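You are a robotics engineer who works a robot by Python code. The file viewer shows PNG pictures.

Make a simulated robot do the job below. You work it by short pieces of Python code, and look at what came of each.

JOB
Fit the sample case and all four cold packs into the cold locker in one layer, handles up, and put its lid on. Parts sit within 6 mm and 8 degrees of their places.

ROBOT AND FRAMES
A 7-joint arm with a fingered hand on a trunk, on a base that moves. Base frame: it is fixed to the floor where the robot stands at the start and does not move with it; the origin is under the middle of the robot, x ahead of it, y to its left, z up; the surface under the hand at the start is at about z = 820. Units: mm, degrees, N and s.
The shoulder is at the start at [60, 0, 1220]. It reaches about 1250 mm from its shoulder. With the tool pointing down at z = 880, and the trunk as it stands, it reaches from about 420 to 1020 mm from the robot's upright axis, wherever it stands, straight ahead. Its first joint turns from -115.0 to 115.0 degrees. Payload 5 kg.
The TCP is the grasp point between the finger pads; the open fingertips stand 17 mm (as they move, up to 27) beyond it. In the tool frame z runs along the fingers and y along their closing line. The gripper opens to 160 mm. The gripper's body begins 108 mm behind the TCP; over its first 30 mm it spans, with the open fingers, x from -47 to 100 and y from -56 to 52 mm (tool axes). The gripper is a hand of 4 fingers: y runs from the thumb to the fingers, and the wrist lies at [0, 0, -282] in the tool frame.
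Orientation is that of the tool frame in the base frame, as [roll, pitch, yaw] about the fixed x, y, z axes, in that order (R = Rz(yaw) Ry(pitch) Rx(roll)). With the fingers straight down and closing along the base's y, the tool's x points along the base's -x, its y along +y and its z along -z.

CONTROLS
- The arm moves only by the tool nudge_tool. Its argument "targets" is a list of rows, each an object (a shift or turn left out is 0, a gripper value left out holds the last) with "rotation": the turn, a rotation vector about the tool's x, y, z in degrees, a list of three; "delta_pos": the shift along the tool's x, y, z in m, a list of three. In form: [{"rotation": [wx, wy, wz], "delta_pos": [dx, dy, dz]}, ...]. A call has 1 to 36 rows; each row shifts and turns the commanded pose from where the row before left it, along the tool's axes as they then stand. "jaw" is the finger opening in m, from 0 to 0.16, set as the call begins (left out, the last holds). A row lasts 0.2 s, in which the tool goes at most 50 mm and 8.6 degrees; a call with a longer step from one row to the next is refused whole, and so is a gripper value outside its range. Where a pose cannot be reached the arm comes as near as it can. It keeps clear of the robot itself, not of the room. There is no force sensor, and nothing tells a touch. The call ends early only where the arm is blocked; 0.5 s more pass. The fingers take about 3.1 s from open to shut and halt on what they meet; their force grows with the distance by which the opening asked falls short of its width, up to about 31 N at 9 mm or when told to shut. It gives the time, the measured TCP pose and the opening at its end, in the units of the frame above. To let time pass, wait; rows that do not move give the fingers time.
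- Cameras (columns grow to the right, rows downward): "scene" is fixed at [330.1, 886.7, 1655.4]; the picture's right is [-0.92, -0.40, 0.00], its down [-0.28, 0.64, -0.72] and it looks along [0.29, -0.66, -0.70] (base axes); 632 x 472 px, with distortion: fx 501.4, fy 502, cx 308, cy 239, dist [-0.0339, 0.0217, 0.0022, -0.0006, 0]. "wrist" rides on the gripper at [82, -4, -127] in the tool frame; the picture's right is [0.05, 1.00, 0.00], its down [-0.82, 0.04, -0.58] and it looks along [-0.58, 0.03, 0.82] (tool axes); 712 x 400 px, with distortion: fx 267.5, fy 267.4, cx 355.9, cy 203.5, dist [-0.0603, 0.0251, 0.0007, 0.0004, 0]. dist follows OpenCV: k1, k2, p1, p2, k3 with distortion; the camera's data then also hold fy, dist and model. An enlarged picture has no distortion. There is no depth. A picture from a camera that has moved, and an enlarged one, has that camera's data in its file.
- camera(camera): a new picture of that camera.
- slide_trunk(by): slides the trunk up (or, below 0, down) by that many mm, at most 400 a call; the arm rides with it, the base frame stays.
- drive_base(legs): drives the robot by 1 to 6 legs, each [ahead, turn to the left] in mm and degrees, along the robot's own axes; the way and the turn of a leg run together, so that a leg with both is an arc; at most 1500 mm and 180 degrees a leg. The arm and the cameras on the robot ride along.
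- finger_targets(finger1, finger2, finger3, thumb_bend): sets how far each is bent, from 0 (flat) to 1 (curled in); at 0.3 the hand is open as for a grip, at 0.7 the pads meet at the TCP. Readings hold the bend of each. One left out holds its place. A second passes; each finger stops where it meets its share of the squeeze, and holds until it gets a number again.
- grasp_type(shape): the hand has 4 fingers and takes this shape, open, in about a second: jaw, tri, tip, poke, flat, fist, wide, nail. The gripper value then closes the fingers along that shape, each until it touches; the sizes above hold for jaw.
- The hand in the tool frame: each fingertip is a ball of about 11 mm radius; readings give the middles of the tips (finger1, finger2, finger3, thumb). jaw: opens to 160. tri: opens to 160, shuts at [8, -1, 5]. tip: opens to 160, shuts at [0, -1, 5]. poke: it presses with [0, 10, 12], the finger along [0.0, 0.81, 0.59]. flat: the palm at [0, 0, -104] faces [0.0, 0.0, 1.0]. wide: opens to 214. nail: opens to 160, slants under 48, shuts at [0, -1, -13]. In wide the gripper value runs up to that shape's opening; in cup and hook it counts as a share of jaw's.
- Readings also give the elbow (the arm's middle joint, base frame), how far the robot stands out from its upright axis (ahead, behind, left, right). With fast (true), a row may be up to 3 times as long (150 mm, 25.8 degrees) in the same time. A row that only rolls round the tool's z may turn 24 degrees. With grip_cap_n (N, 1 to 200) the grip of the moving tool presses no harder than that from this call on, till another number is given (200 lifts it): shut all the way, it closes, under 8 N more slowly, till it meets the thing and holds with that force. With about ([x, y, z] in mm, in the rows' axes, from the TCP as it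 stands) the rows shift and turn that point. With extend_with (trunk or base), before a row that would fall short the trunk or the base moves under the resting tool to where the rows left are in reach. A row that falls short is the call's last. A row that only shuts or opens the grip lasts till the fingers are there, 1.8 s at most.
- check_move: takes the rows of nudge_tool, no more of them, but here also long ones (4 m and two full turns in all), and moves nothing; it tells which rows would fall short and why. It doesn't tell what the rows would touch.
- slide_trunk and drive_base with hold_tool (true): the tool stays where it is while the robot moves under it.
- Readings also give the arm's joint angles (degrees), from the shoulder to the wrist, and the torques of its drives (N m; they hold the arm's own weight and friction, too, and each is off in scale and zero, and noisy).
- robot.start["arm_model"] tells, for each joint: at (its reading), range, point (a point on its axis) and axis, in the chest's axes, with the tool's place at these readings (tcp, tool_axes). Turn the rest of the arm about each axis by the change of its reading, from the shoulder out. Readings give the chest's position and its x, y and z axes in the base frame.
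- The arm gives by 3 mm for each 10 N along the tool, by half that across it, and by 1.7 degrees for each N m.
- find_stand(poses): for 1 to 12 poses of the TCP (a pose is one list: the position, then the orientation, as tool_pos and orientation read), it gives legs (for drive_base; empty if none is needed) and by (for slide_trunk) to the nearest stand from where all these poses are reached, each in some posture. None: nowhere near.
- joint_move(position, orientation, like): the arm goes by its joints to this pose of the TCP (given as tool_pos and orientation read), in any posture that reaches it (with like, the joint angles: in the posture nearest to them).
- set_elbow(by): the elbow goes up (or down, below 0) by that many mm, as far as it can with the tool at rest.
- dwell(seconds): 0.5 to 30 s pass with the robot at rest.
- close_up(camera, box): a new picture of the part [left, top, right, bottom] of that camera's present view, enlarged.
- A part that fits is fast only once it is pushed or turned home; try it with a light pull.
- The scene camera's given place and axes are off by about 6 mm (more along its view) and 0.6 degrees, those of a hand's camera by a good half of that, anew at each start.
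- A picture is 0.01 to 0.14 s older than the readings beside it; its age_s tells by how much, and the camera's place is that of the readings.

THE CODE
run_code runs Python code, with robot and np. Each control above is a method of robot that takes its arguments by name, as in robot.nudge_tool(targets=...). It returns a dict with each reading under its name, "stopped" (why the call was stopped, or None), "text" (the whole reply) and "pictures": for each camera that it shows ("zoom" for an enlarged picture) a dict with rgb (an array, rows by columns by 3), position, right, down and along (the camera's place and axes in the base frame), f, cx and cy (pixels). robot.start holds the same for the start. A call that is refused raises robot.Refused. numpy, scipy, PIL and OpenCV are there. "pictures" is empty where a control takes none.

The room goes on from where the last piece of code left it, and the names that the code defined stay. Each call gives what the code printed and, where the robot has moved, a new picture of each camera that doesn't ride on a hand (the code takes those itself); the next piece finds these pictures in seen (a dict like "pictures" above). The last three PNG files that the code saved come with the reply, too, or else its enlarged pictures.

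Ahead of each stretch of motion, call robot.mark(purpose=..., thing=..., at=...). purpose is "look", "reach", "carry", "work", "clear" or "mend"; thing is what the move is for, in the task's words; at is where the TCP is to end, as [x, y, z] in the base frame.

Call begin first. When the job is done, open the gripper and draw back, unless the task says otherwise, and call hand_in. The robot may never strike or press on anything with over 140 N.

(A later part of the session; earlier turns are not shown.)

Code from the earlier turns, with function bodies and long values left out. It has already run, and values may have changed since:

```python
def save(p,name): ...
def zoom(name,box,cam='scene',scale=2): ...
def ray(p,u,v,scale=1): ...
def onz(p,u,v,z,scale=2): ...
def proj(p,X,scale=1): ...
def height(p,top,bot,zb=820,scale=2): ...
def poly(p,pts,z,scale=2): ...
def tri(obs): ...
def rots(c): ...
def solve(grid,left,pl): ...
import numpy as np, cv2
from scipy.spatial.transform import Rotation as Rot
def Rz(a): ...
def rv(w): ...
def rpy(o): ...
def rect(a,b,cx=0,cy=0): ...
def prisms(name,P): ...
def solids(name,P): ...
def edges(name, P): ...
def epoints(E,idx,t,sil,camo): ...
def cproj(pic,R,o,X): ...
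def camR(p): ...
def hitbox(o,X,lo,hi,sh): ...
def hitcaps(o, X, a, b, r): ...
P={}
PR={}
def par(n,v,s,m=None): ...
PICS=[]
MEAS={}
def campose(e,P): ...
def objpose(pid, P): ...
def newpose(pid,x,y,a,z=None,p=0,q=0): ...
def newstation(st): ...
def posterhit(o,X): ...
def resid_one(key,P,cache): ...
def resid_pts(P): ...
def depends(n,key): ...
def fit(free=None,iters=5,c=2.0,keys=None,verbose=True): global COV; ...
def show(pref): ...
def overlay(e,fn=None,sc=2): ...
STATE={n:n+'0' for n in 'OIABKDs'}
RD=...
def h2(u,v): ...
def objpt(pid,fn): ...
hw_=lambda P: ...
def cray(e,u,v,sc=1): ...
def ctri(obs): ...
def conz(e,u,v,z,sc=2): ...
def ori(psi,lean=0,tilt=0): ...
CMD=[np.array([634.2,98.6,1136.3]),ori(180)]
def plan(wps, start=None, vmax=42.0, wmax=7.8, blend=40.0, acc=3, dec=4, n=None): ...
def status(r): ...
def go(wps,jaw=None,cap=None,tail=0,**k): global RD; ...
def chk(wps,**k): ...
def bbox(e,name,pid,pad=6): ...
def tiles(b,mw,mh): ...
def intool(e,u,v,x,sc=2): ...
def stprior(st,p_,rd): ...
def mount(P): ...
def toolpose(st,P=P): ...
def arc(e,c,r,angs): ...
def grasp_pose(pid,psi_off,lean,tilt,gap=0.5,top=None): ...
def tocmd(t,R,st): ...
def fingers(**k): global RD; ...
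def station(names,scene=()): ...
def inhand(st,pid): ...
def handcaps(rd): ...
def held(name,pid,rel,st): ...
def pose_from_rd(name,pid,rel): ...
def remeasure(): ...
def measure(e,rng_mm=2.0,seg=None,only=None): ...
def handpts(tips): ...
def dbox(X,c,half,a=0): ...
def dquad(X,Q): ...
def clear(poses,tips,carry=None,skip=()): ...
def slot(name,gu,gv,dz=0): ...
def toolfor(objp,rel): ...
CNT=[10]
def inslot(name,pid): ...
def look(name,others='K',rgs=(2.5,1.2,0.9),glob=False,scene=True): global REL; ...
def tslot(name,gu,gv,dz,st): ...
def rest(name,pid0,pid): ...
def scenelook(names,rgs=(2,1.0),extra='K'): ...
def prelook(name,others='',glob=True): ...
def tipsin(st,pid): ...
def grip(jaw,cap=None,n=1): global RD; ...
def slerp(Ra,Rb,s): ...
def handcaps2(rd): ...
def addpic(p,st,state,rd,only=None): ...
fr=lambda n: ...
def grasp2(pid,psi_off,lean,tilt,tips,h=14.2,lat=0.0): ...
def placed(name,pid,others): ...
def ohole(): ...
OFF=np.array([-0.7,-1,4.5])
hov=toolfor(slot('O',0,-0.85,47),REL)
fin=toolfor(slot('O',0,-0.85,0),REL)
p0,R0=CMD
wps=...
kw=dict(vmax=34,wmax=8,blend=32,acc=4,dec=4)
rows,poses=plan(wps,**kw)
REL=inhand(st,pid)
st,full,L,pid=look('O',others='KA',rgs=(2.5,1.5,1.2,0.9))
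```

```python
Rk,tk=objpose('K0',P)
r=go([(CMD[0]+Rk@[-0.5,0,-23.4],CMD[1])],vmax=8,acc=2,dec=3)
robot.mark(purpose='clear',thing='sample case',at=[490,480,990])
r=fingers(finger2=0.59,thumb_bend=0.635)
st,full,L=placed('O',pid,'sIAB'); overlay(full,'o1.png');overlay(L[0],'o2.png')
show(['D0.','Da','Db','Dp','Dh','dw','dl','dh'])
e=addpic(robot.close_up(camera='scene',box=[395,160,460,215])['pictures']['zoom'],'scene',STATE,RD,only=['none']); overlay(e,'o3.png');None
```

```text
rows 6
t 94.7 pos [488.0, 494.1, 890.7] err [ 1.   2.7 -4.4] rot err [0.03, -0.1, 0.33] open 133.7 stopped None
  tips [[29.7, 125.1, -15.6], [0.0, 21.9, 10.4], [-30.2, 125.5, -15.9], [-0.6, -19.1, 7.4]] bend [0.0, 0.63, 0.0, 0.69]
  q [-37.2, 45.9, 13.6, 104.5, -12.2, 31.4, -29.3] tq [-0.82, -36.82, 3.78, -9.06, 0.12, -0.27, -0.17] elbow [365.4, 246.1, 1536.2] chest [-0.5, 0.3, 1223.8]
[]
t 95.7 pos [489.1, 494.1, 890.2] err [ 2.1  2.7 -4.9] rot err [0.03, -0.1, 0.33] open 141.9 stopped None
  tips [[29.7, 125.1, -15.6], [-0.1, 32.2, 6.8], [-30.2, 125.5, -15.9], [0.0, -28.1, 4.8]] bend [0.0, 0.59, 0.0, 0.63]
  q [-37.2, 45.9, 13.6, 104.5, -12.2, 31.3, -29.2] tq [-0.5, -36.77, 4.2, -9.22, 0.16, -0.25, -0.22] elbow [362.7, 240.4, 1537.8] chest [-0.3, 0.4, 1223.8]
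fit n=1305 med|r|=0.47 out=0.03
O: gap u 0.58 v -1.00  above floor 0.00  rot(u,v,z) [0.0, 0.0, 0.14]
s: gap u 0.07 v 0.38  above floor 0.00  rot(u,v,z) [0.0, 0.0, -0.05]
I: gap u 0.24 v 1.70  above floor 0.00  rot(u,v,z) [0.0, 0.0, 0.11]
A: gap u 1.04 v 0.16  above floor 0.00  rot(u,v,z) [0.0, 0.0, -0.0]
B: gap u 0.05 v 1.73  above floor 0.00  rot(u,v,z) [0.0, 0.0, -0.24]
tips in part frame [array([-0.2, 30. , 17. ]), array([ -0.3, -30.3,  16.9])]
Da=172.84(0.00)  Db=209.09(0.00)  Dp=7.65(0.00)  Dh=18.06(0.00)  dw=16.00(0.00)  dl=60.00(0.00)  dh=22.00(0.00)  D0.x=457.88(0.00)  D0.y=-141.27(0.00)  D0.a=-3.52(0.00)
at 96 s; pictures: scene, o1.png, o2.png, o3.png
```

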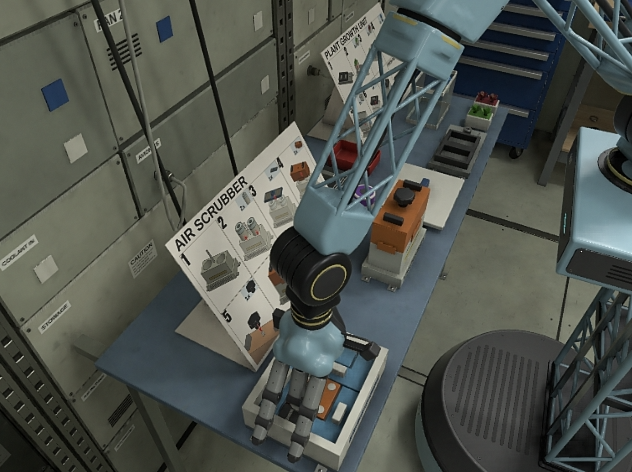

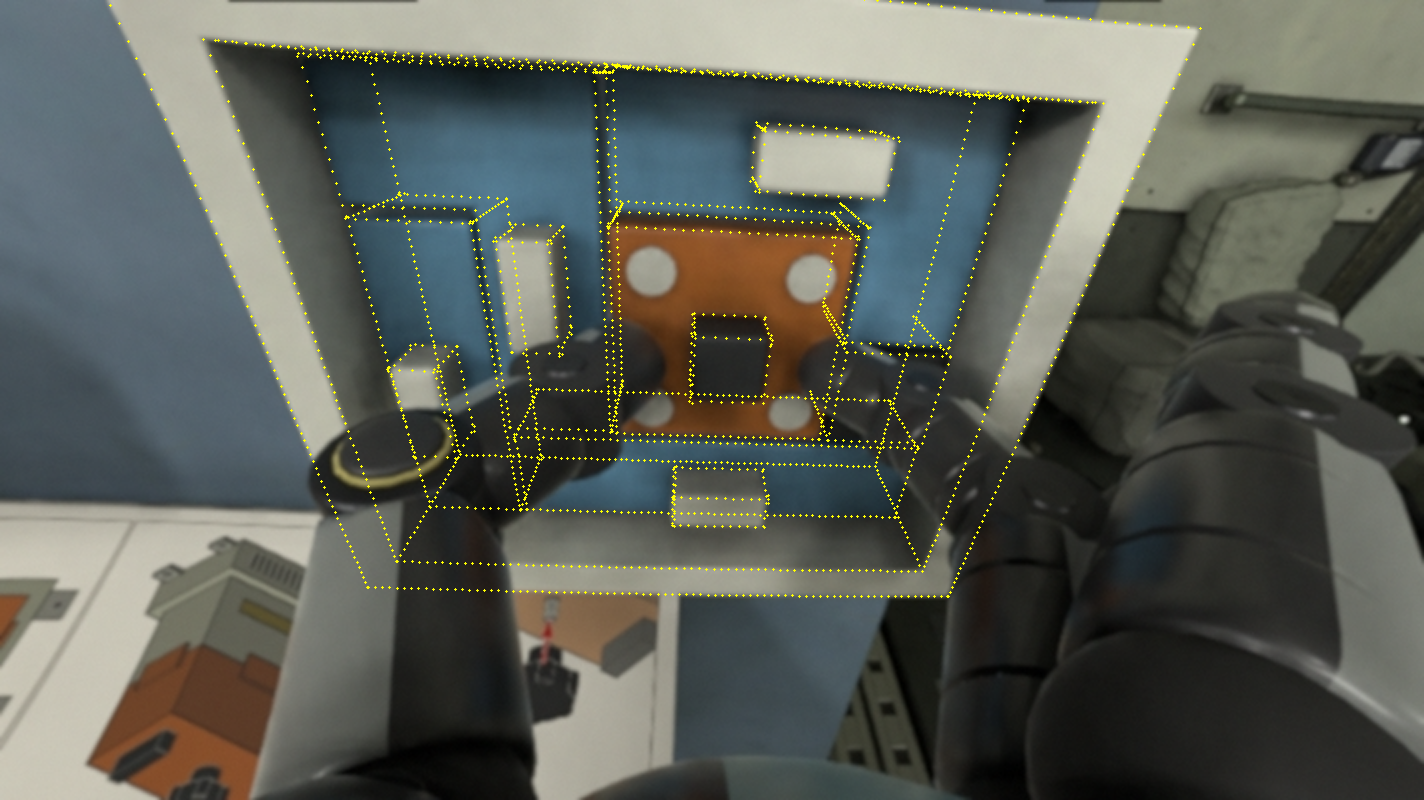

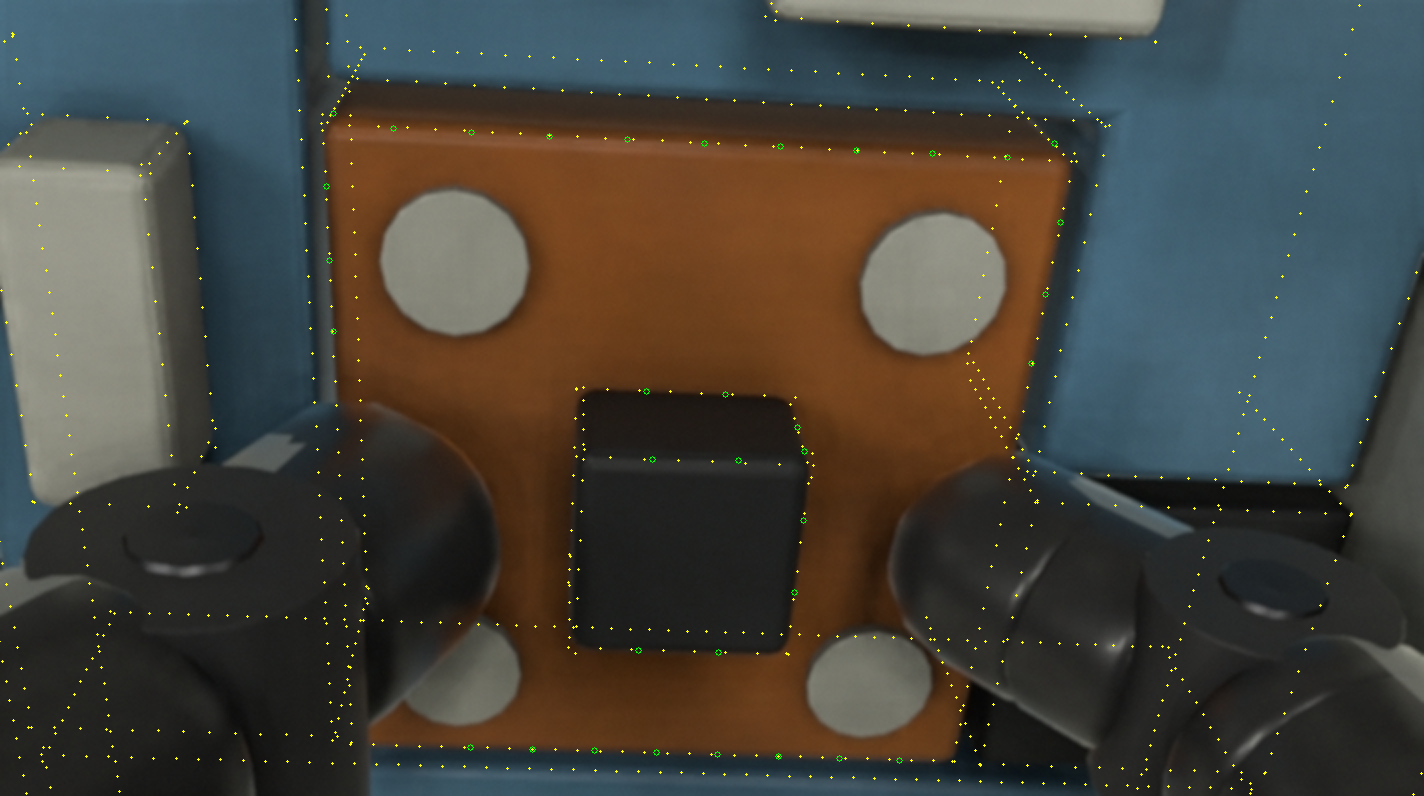

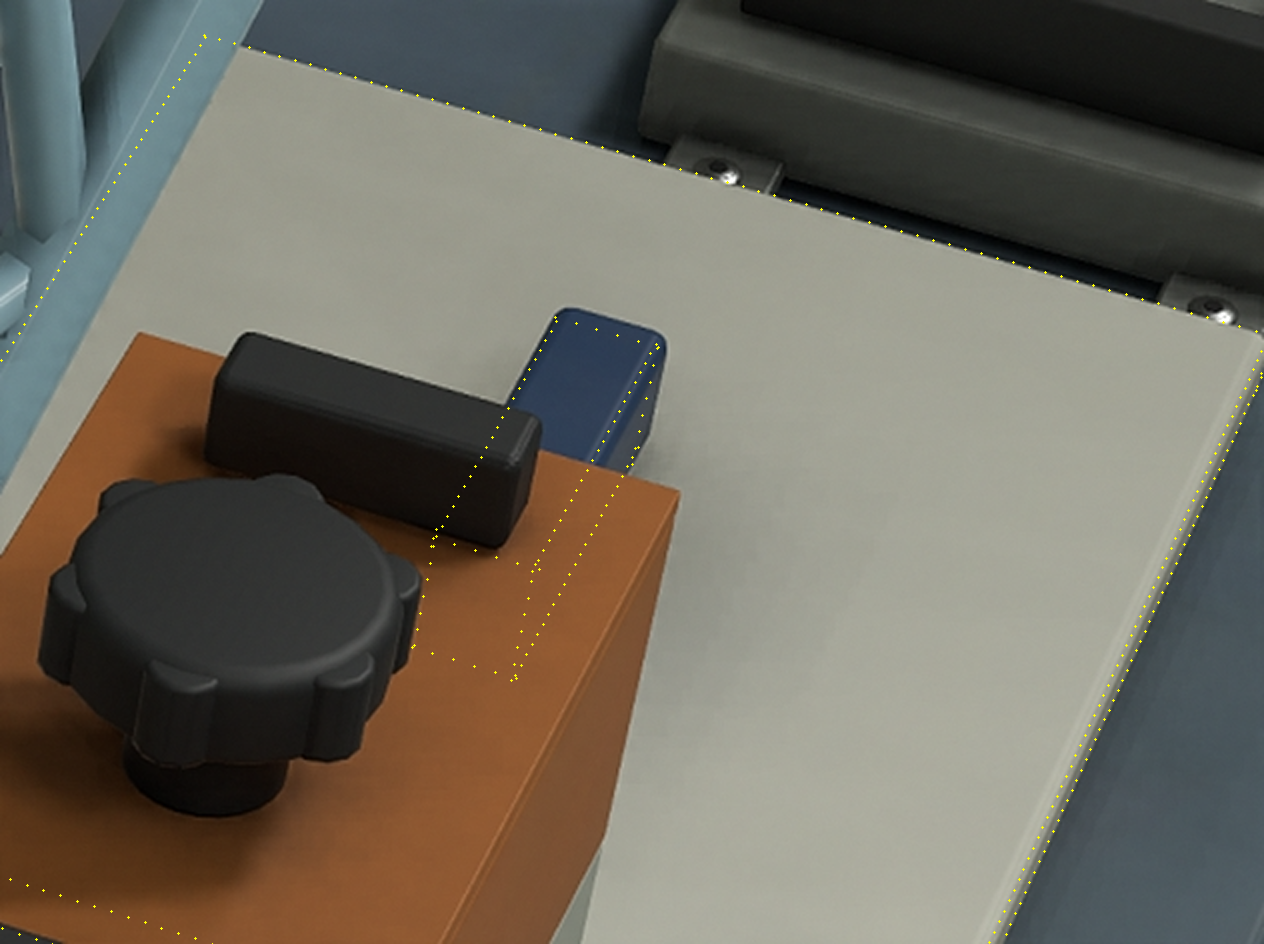

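```python
P['dw']=18;P['dl']=63;P['dh']=22.5; PR['dw']=(18,2)
p0,R0=CMD
r=go([(p0+[0,0,50],R0),(p0+[0,-14,88],Rz(-6)@R0)],vmax=32,blend=20,acc=3,dec=2)
robot.mark(purpose='reach',thing='lid',at=[458,-141,858])
r=robot.grasp_type(shape='jaw'); RD=r; status(r)
TJ=[[30,28,6],[0,28,6],[-30,28,6],[0,-30,4]]
def lidgrasp(h=14.5,tilt=1.0):
    Ro,to=objpose('D0',P); R=ori(P['D0.a']+90,0,tilt); t=to-R@np.array([0,0,5.]); t[2]=to[2]+P['Dh']+h-(R@np.array([0,-30,4.3]))[2]; return t,R
G,RG=lidgrasp(); print(G); clear([(G+[0,0,z],RG) for z in (0,20,40)],TJ,skip='D')
OFF=np.array([-1,-1.5,3]); p0,R0=CMD
wps=[(np.array([490,330,1045.]),slerp(R0,RG,0.2)),(np.array([480,130,1075.]),slerp(R0,RG,0.55)),(np.array([465,-50,1062.]),slerp(R0,RG,0.9)),(G+[0,-8,130]+OFF,RG),(G+[0,0,40]+OFF,RG)]
kw=dict(vmax=44,blend=50,acc=3,dec=4)
rows,poses=plan(wps,**kw); print(len(rows)); clear([(p-OFF,R) for p,R in poses],TJ); clear([(p-OFF,R) for p,R in poses[:13]],RD['fingertips']); chk(wps+[(G+OFF,RG)],**kw)
```

```text
rows 6
t 97.4 pos [487.7, 479.0, 978.6] err [ 0.7  1.6 -4.5] rot err [0.2, -0.24, 0.42] open 141.8 stopped None
  tips [[29.7, 125.1, -15.6], [-0.1, 32.2, 6.8], [-30.2, 125.5, -15.9], [-0.7, -26.7, 5.3]] bend [0.0, 0.59, 0.0, 0.63]
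  q [-35.3, 37.0, 14.7, 107.0, -8.8, 36.9, -26.4] tq [-0.97, -33.74, 3.52, -10.78, 0.04, -0.23, -0.24] elbow [325.2, 203.2, 1593.6] chest [-0.5, 0.4, 1223.8]
[]
t 98.3 pos [487.7, 479.0, 978.5] err [ 0.7  1.6 -4.6] rot err [0.22, -0.14, 0.62] open 159.2 stopped None
  tips [[30.6, 91.8, 5.4], [0.6, 86.6, 8.0], [-30.0, 91.9, 4.6], [-0.5, -87.4, 6.3]] bend [0.29, 0.32, 0.29, 0.33]
  q [-35.4, 37.0, 14.7, 106.9, -8.9, 37.0, -26.4] tq [-0.73, -34.29, 3.77, -10.52, 0.17, -0.26, -0.23] elbow [325.2, 203.2, 1593.6] chest [-0.4, 0.4, 1223.8]
[ 457.8 -141.3  857.2]
clearance {'scrubber': (np.float64(36.7), 0, [88.0, -4.0, -140.0])}
21
clearance {'D': (np.float64(25.5), 20, [0.0, -30.0, 4.0])}
clearance {}
22 every row is in reach
fingertips at the last pose, as now bent (base frame): [[554.0, -117.0, 851.0], [547.0, -147.0, 849.0], [550.0, -177.0, 853.0], [372.0, -137.0, 848.0]]
at 98 s; pictures: scene
```

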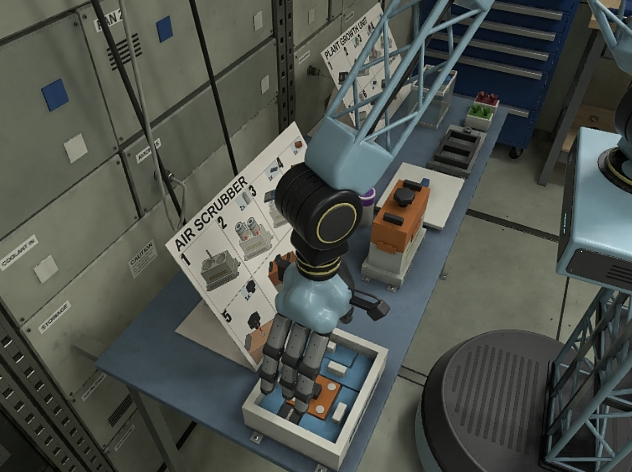

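```python
r=go(wps,jaw=0.036,**kw)
st,full,L=station('D')
for i,rg in enumerate((3,2,1.2)):
    for e in L: measure(e,rg,seg=8)
    fit(free=lambda n:n.startswith((st+'_','D0.')) or n in('dw','dl','dh','Dh','Da','Db','Dp'))
show(['D0.','Da','Db','Dp','Dh','dw','dl','dh',st+'_']); Rt,tt=toolpose(st); print(tt,tt-CMD[0])
overlay(full,'o1.png'); Ls=scenelook('sIABO',rgs=(1.0,)); 
p=zoom('in',[240,310,395,472]);None
```

```text
rows 21
t 102.9 pos [461.2, -142.8, 895.8] err [ 4.4 -0.  -4.4] rot err [-0.1, 0.01, 0.22] open 35.8 stopped None
  tips [[30.1, 28.5, 6.5], [-0.4, 28.5, 7.0], [-30.1, 27.6, 5.6], [0.0, -31.0, 4.0]] bend [0.61, 0.61, 0.61, 0.61]
  q [16.3, 32.1, -3.8, 138.5, 15.0, 8.7, -30.8] tq [-0.19, -27.1, 0.36, -3.91, 0.07, -0.33, -0.24] elbow [348.1, -87.9, 1620.8] chest [-0.3, 0.0, 1223.4]
[]
fit n=7304 med|r|=0.38 out=0.02
fit n=7303 med|r|=0.38 out=0.02
fit n=7299 med|r|=0.38 out=0.02
Da=172.86(0.08)  Db=209.09(0.05)  Dp=7.66(0.31)  Dh=18.06(0.04)  dw=17.78(0.19)  dl=66.77(0.50)  dh=23.37(0.45)  D0.x=457.88(0.04)  D0.y=-141.27(0.02)  D0.a=-3.52(0.02)  w37_0=-0.92(0.22)  w37_1=-1.10(0.31)  w37_2=0.98(0.11)  w37_3=-0.15(0.05)  w37_4=0.11(0.05)  w37_5=0.08(0.05)
[ 460.3 -143.4  895. ] [ 3.5 -0.6 -5.2]
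sin.x=501.58(0.02)  sin.y=405.15(0.01)  sin.a=-3.60(0.03)
s: gap u 0.08 v 0.38  above floor 0.00  rot(u,v,z) [0.0, 0.0, -0.04]
Iin.x=543.03(0.02)  Iin.y=493.48(0.02)  Iin.a=86.60(0.03)
I: gap u 0.17 v 1.69  above floor 0.00  rot(u,v,z) [0.0, 0.0, 0.16]
Ain.x=466.24(0.02)  Ain.y=443.17(0.01)  Ain.a=176.43(0.03)
A: gap u 1.02 v 0.16  above floor 0.00  rot(u,v,z) [0.0, 0.0, -0.01]
Bin.x=433.83(0.02)  Bin.y=518.22(0.03)  Bin.a=86.24(0.04)
B: gap u -0.00 v 1.77  above floor 0.00  rot(u,v,z) [0.0, 0.0, -0.2]
Oin.x=488.38(0.03)  Oin.y=496.12(0.03)  Oin.a=-3.40(0.08)
O: gap u 0.47 v -1.02  above floor 0.00  rot(u,v,z) [0.0, 0.0, 0.16]
at 103 s; pictures: scene, o1.png, in.png
```

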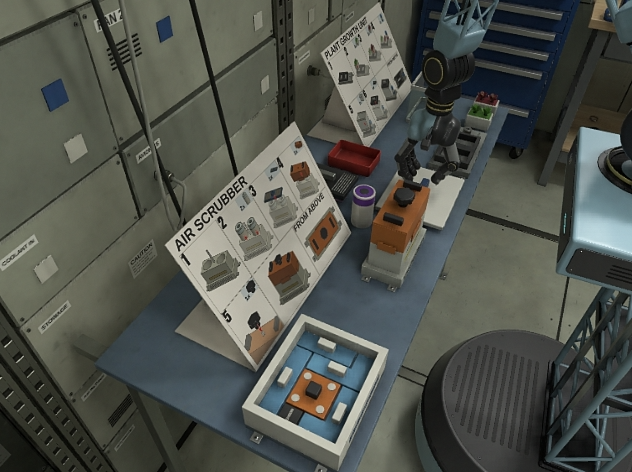

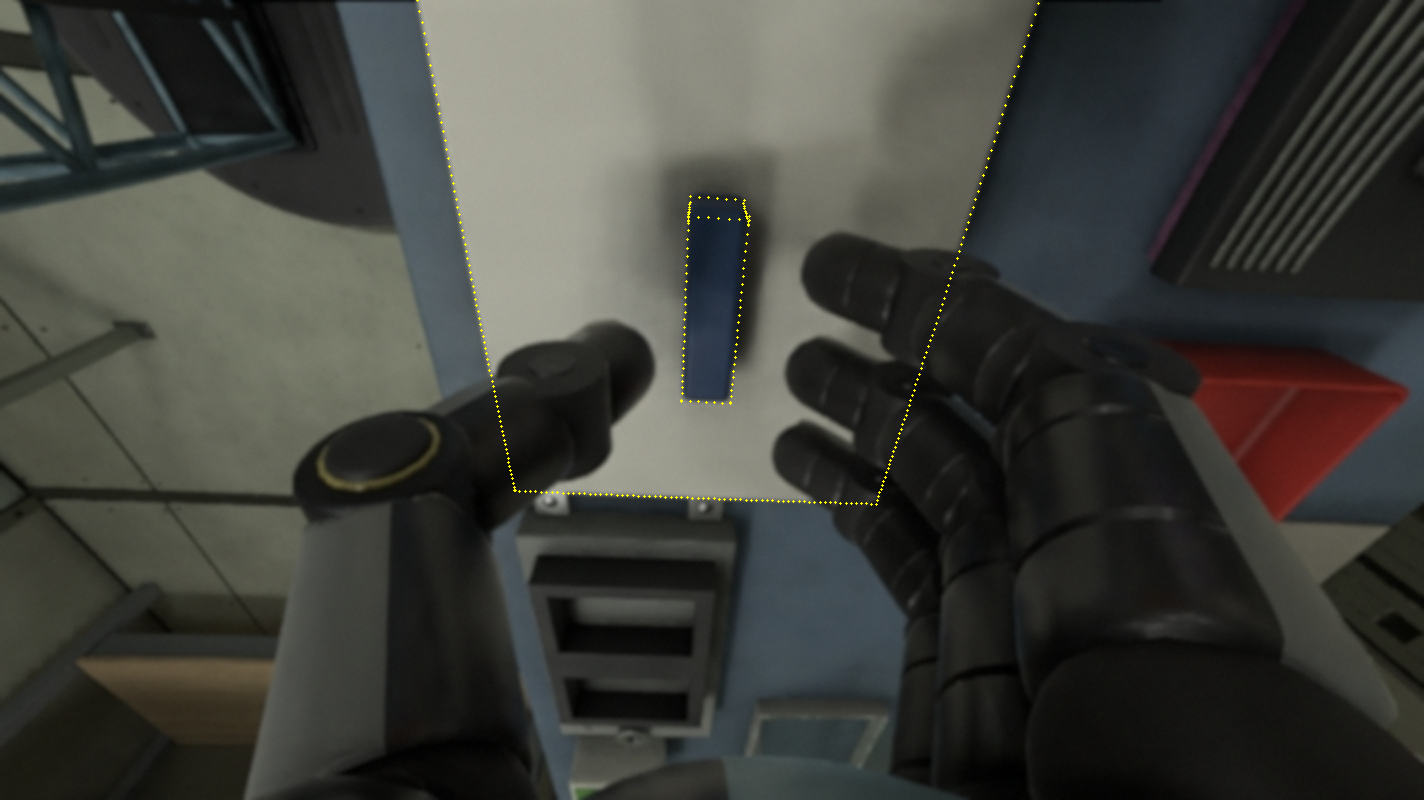

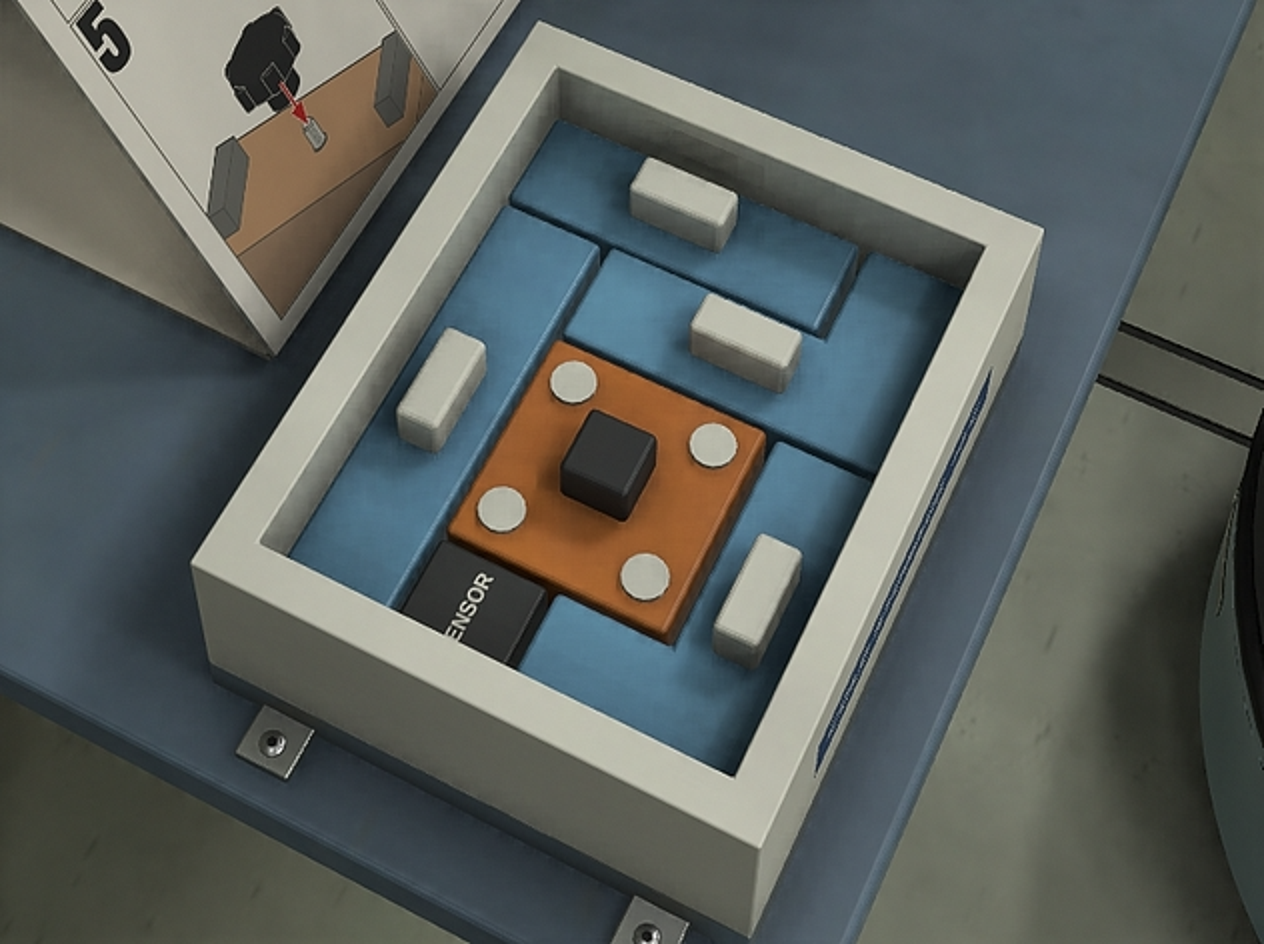

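```python
for e in L: measure(e,2.5,seg=8)
fit(free=lambda n:n.startswith((st+'_',)) or n in('dw','dl','dh'),keys=[k for k in MEAS if k[1]=='D']); show(['dw','dl','dh'])
G,RG=lidgrasp(h=15.3,tilt=1.0)
r=go([tocmd(G,RG,st)],vmax=15,acc=2,dec=3)
def lidlook(others='',rgs=(3,2,1.2,0.9),scene=True,new=True):
    global REL
    if new: CNT[0]+=1; pid='D%d'%CNT[0]; pose_from_rd('D',pid,REL)
    else: pid=STATE['D']
    st,full,L=station('D'+others,scene='D'+others if scene else '')
    if new: held('D',pid,REL,st)
    for i,rg in enumerate(rgs):
        for e in L: measure(e,rg,seg=9)
        fit(free=lambda n:(new and n.startswith(pid+'.')) or n.startswith(st+'_'),verbose=i==len(rgs)-1)
    REL=inhand(st,pid); Rh,th=REL; show([pid+'.',st+'_']); Rt,tt=toolpose(st)
    Ro,to=objpose(pid,P); Rk,tk=objpose('K0',P); d=Rk.T@(to-tk)
    print('lid u %.2f v %.2f plate above rim %.2f rot %s'%(d[0],d[1],d[2]+P['Dp']-P['Kh'],np.degrees(Rot.from_matrix(Rk.T@Ro).as_rotvec()).round(2).tolist()))
    print('true-cmd',tt-CMD[0],'tips',[Rh.T@(np.array(q)-th)-[0,0,P['Dh']] for q in RD['fingertips']])
    return st,full,L,pid
st,full,L,pid=lidlook(scene=False,new=False); overlay(full,'o1.png');None
```

```text
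fit n=203 med|r|=0.19 out=0.00
dw=18.11(0.17)  dl=68.96(0.36)  dh=21.82(0.39)
rows 5
t 104.3 pos [457.2, -141.0, 859.2] err [ 2.9 -0.4 -4.1] rot err [-0.16, -0.03, 0.36] open 35.8 stopped None
  tips [[30.1, 28.5, 6.5], [-0.4, 28.5, 7.0], [-30.1, 27.6, 5.6], [0.0, -31.0, 4.0]] bend [0.61, 0.61, 0.61, 0.61]
  q [18.5, 37.0, -1.3, 138.2, 15.2, 3.9, -31.3] tq [-0.17, -28.31, 0.6, -2.59, 0.04, -0.28, -0.22] elbow [378.4, -108.9, 1594.4] chest [-0.2, 0.1, 1223.4]
[]
fit n=55 med|r|=0.38 out=0.00
D0.x=457.88(0.00)  D0.y=-141.27(0.00)  D0.a=-3.52(0.00)  w38_0=-0.84(0.15)  w38_1=-2.14(0.19)  w38_2=-0.94(0.07)  w38_3=-0.05(0.04)  w38_4=0.07(0.04)  w38_5=0.08(0.05)
lid u 9.58 v -621.09 plate above rim -65.60 rot [0.0, 0.0, 0.03]
true-cmd [ 2.7 -1.3 -3.9] tips [array([27.7, 29.4, 15.5]), array([27.8, -1.1, 15. ]), array([ 26.9, -30.8,  16.4]), array([-31.8,  -0.9,  17. ])]
at 104 s; pictures: scene, o1.png
```

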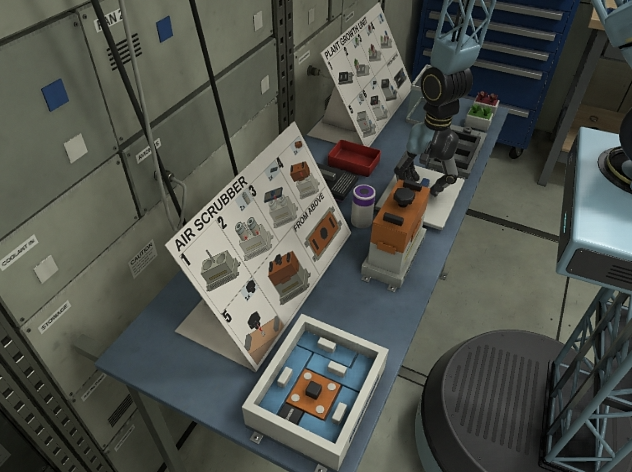

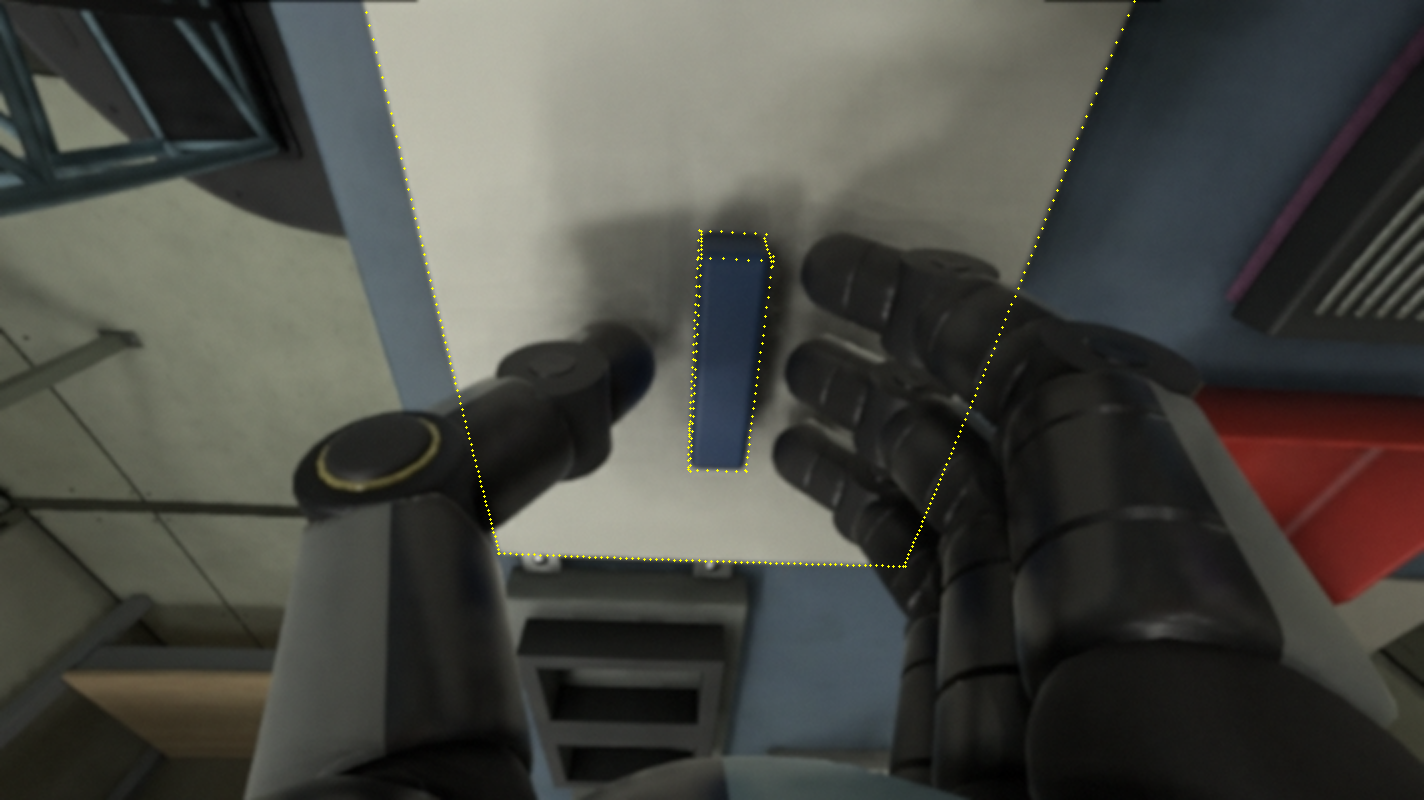

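```python
r=grip(0.0,n=2)
st,full,L,pid=lidlook(scene=False); overlay(full,'o1.png')
def lidslot(dz,du=0,dv=0):
    Rk,tk=objpose('K0',P); return Rk, tk+Rk@np.array([du,dv,P['Kh']-P['Dp']+dz])
_solids=solids
def solids(name,P):
    S=_solids(name,P)
    if name=='D' and 'plug' in globals(): S=S+[(np.array([-71,-89,0.]),np.array([71,89,P['Dp']]))]
    return S
plug=1
OFF=np.array([-0.5,-1,4.3])
hov=toolfor(lidslot(28),REL); fin=toolfor(lidslot(0),REL); print(hov[0],fin[0])
p0,R0=CMD
wps=[(p0+[0,0,40],R0),(p0+[2,-12,120],R0),(p0+[10,-12,228],R0),(np.array([480,120,1092.]),hov[1]),(np.array([485,330,1085.]),hov[1]),(hov[0]+OFF+[0,-14,60],hov[1]),(hov[0]+OFF,hov[1])]
kw=dict(vmax=40,wmax=8,blend=44,acc=5,dec=5)
rows,poses=plan(wps,**kw); print(len(rows)); clear([(p-OFF,R) for p,R in poses],RD['fingertips'],('D',REL)); chk(wps,**kw)
```

```text
t 106.0 pos [457.0, -141.0, 859.1] err [ 2.7 -0.4 -4.2] rot err [-0.16, -0.13, 0.36] open 14.2 stopped None
  tips [[30.4, 16.2, 5.4], [-0.7, 17.3, 6.0], [-30.2, 16.8, 6.3], [0.5, -17.8, 3.0]] bend [0.67, 0.67, 0.67, 0.67]
  q [18.7, 37.0, -1.1, 138.2, 15.2, 3.8, -31.3] tq [-0.41, -28.34, 0.94, -2.97, -0.05, -0.34, -0.24] elbow [378.5, -110.5, 1590.5] chest [-0.3, 0.0, 1223.4]
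fit n=37 med|r|=0.09 out=0.00
D28.x=457.31(0.55)  D28.y=-139.69(0.57)  D28.a=-2.60(0.11)  D28.z=820.76(0.51)  D28.p=0.07(0.09)  D28.q=0.09(0.13)  w39_0=-0.41(0.50)  w39_1=-0.63(0.50)  w39_2=-0.60(0.50)  w39_3=-0.02(0.07)  w39_4=0.03(0.07)  w39_5=0.07(0.07)
lid u 8.91 v -619.54 plate above rim -64.68 rot [0.06, 0.09, 0.96]
true-cmd [ 3.1  0.3 -3.6] tips [array([16.7, 29.6, 15.8]), array([17.4, -1.5, 15.2]), array([ 16.5, -31. ,  14.9]), array([-17.7,   0.1,  17.5])]
[486.8 478.6 952.4] [486.8 478.6 924.4]
28
clearance {'scrubber': (np.float64(30.0), 0, [106.0, 27.0, 32.0]), 'scrubbase': (np.float64(16.9), 0, [106.0, 27.0, 32.0]), 'can': (np.float64(18.9), 1, [106.0, 84.0, 33.0]), 'growth': (np.float64(25.6), 2, [-105.0, -86.0, 30.0]), 'knob': (np.float64(39.8), 15, [-88.0, 0.0, 39.0]), 'K': (np.float64(20.4), 27, [59.0, -73.0, 37.0]), 'O': (np.float64(28.9), 27, [30.0, -1.0, 39.0]), 'I': (np.float64(28.8), 27, [31.0, 46.0, 40.0]), 'A': (np.float64(28.8), 27, [-29.0, -24.0, 38.0]), 'B': (np.float64(28.8), 27, [30.0, -49.0, 38.0]), 's': (np.float64(29.6), 27, [-58.0, 24.0, 39.0])}
28 every row is in reach
fingertips at the last pose, as now bent (base frame): [[506.0, 508.0, 947.0], [505.0, 478.0, 947.0], [503.0, 448.0, 947.0], [470.0, 480.0, 949.0]]
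at 106 s; pictures: scene, o1.png
```

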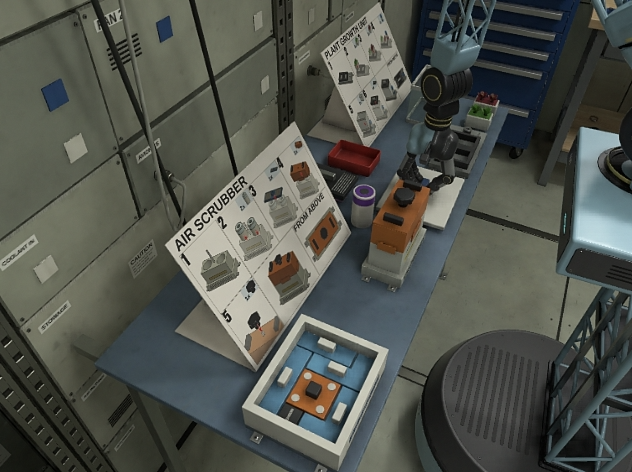

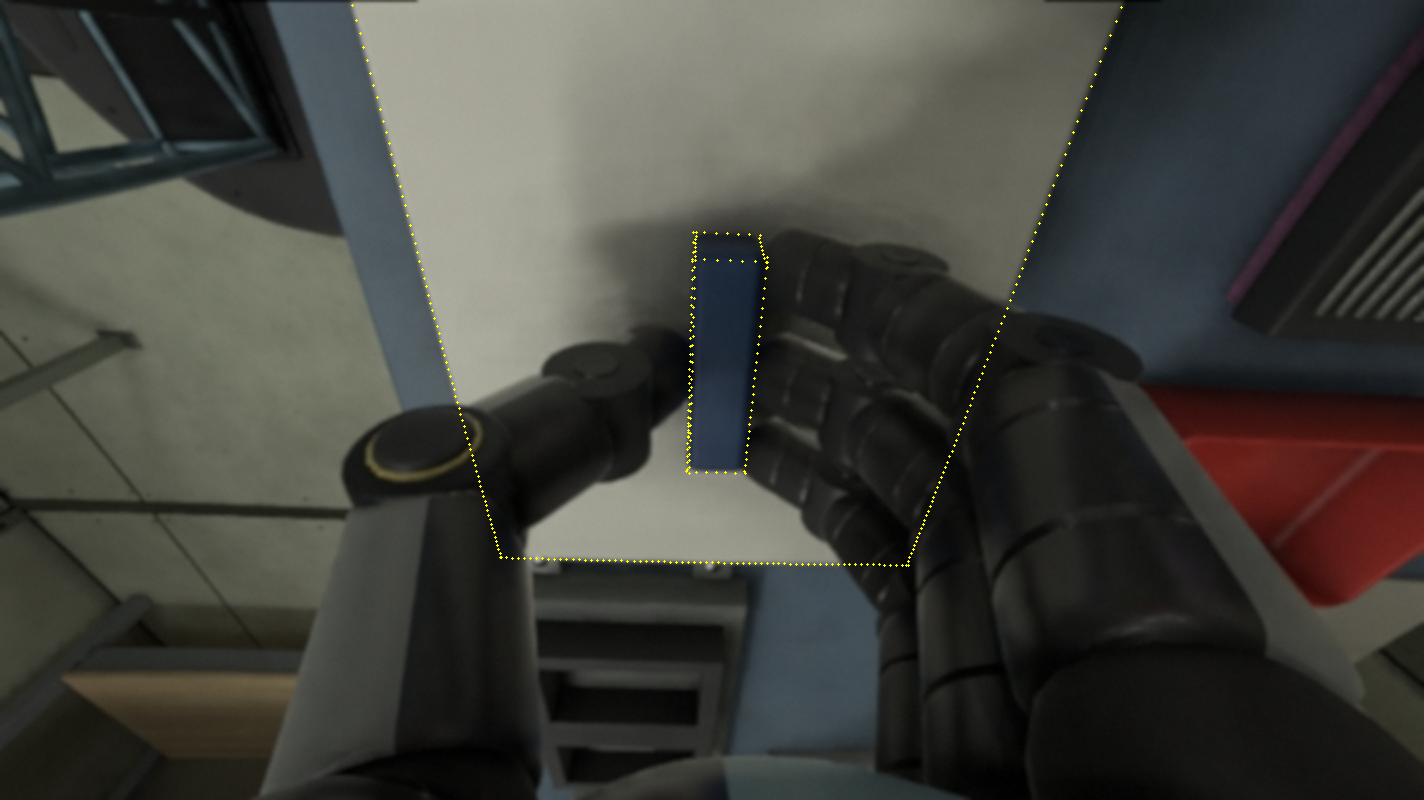

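```python
robot.mark(purpose='carry',thing='lid',at=fin[0].round(0).tolist())
r=go(wps,**kw)
st,full,L,pid=lidlook('K',rgs=(6,4,2,1.2,0.9)); overlay(full,'o1.png')
e=addpic(robot.close_up(camera='scene',box=[230,290,410,472])['pictures']['zoom'],'scene',STATE,RD,only=['none']); e['state']={k:v for k,v in e['state'].items() if k in 'DK'}; overlay(e,'o2.png');None
```

```text
rows 28
t 112.0 pos [487.9, 479.0, 952.6] err [ 1.6  1.4 -4.1] rot err [-0.07, -0.18, 0.33] open 14.6 stopped None
  tips [[30.4, 16.2, 5.4], [-0.2, 15.8, 5.0], [-30.2, 16.8, 6.3], [0.5, -17.8, 3.0]] bend [0.67, 0.67, 0.67, 0.66]
  q [-47.1, 38.2, 2.0, 107.4, -4.3, 33.7, 56.3] tq [0.1, -36.42, 0.71, -10.44, -0.06, -0.32, -0.24] elbow [292.0, 248.9, 1588.2] chest [-0.4, 0.5, 1223.6]
[]
fit n=138 med|r|=0.65 out=0.02
D29.x=488.52(0.06)  D29.y=478.36(0.13)  D29.a=-3.17(0.03)  D29.z=911.95(0.22)  D29.p=-0.21(0.06)  D29.q=1.68(0.08)  w40_0=1.03(0.20)  w40_1=-1.60(0.29)  w40_2=-2.03(0.26)  w40_3=-0.23(0.05)  w40_4=0.06(0.06)  w40_5=0.11(0.05)
lid u 1.71 v -0.75 plate above rim 26.50 rot [-0.31, 1.67, 0.39]
true-cmd [ 2.6  0.3 -6.1] tips [array([16.3, 29.5, 16.1]), array([15.4, -1.1, 16.4]), array([ 16. , -31.1,  15.1]), array([-18.2,   0.1,  16.6])]
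at 112 s; pictures: scene, o1.png, o2.png
```

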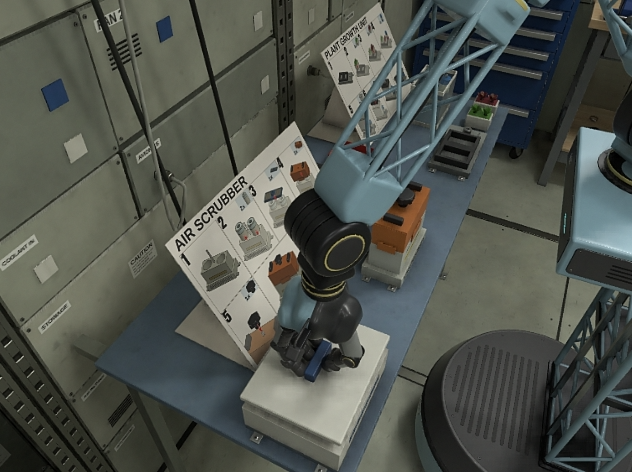

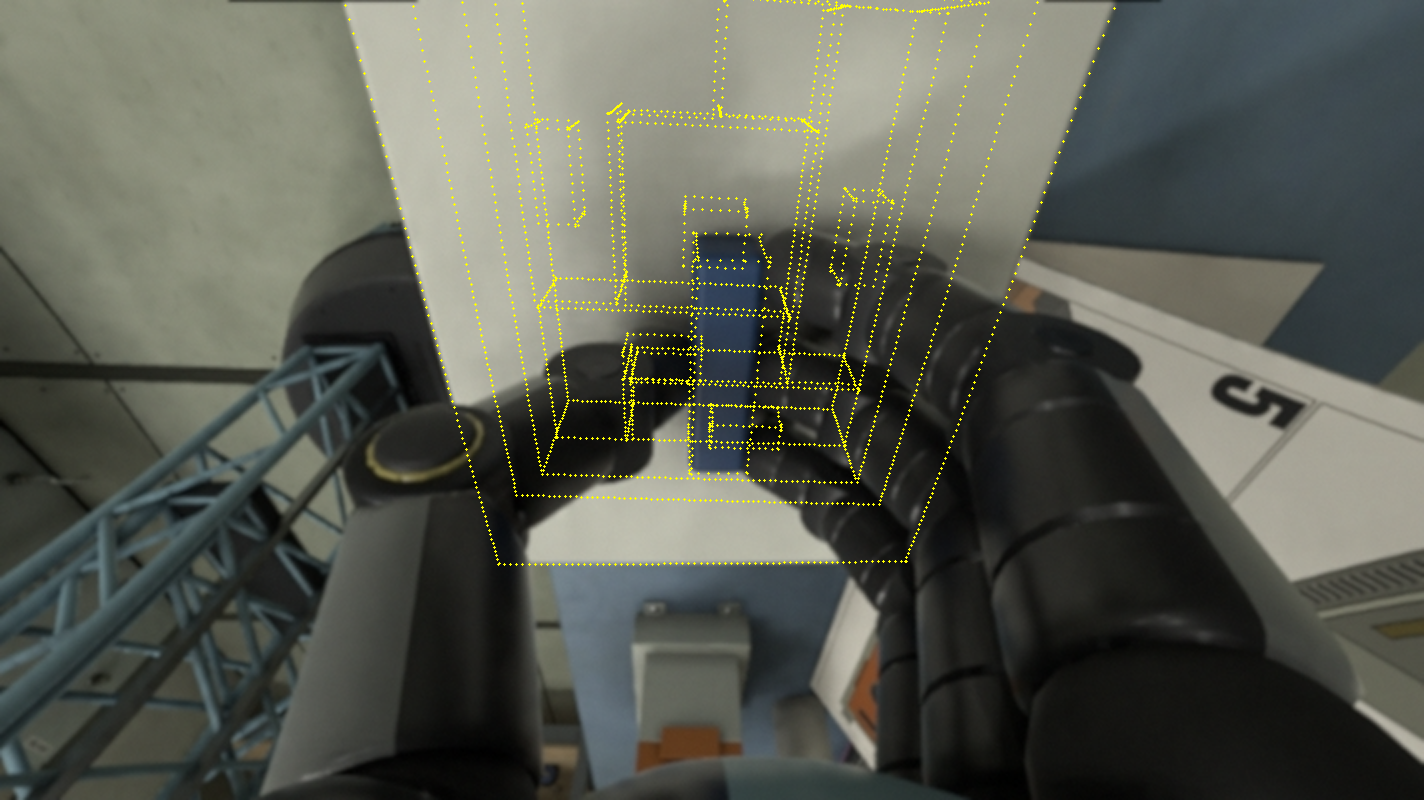

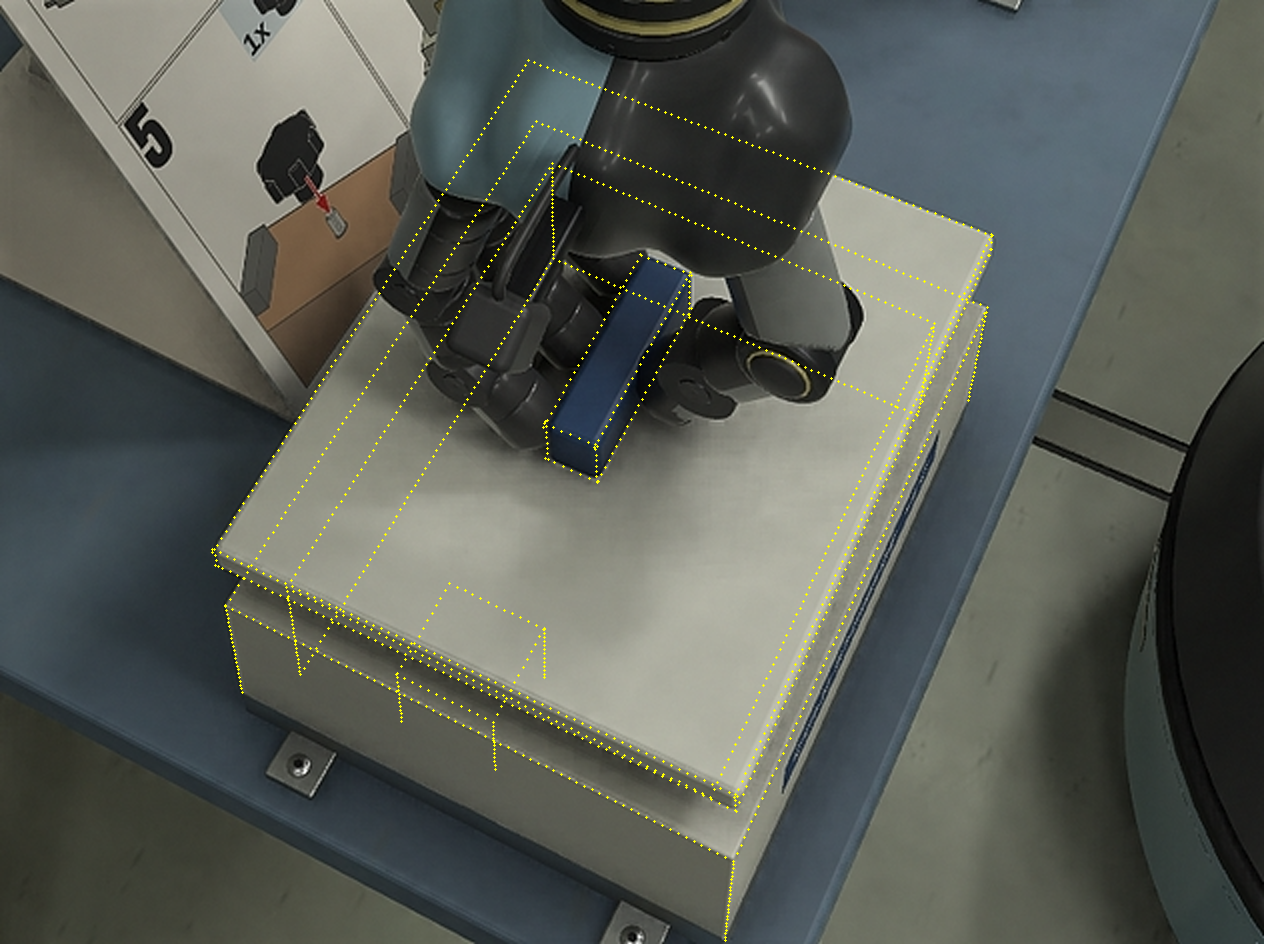

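```python
for e in PICS:
    if (e['id'],'D') in MEAS and e['st']!='scene': measure(e,1.2,only=['D'])
fr=lambda n:n.startswith(('D',st+'_','w37_','w38_','w39_')) or n in('rd','dw','dl','dh')
ks=[k for k in MEAS if k[1]=='D' or PICS[k[0]]['st']==st]
fit(free=fr,keys=ks); show(['Da','Db','Dp','Dh','rd','dw','dl','dh',pid+'.','D0.',st+'_','w37_','w38_']); print([PR[st+'_%d'%i][0] for i in range(6)])
def lidrep(st,pid):
    Ro,to=objpose(pid,P); Rk,tk=objpose('K0',P); d=Rk.T@(to-tk); Rt,tt=toolpose(st)
    print('lid u %.2f v %.2f plate above rim %.2f rot %s'%(d[0],d[1],d[2]+P['Dp']-P['Kh'],np.degrees(Rot.from_matrix(Rk.T@Ro).as_rotvec()).round(2).tolist()),'true-cmd',tt-CMD[0])
lidrep(st,pid)
eLa=addpic(zoom('la',[490,100,690,212],cam='wrist'),st,STATE,RD,only=['none'])
eLb=addpic(zoom('lb',[300,285,400,341],cam='wrist'),st,STATE,RD,only=['none'])
eLc=addpic(zoom('lc',[165,290,270,385]),'scene',STATE,RD,only=['none'])
```

```text
fit n=441 med|r|=0.33 out=0.01
Da=172.50(0.11)  Db=208.96(0.08)  Dp=8.71(0.25)  Dh=17.77(0.14)  rd=1.05(0.30)  dw=18.08(0.12)  dl=69.20(0.21)  dh=21.74(0.26)  D0.x=457.89(0.04)  D0.y=-141.30(0.02)  D0.a=-3.53(0.02)  w37_0=-1.02(0.20)  w37_1=-0.92(0.23)  w37_2=0.82(0.11)  w37_3=-0.21(0.04)  w37_4=0.08(0.05)  w37_5=0.08(0.04)  w38_0=-0.87(0.17)  w38_1=-1.97(0.24)  w38_2=-1.06(0.10)  w38_3=-0.11(0.04)  w38_4=0.06(0.05)  w38_5=0.06(0.05)  D29.x=488.25(0.08)  D29.y=478.96(0.20)  D29.a=-3.17(0.03)  D29.z=912.73(0.30)  D29.p=-0.20(0.07)  D29.q=1.65(0.08)  w40_0=0.77(0.21)  w40_1=-1.17(0.31)  w40_2=-1.33(0.30)  w40_3=-0.22(0.05)  w40_4=0.06(0.06)  w40_5=0.10(0.05)
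[np.float64(-0.12931299383558326), np.float64(-0.3411124461544546), np.float64(0.06046516251694811), np.float64(-0.0649714082617673), np.float64(-0.01898857563791981), np.float64(0.047755049001554785)]
lid u 1.40 v -0.17 plate above rim 28.34 rot [-0.29, 1.63, 0.39] true-cmd [ 2.4  0.7 -5.4]
at 112 s; pictures: la.png, lb.png, lc.png
```

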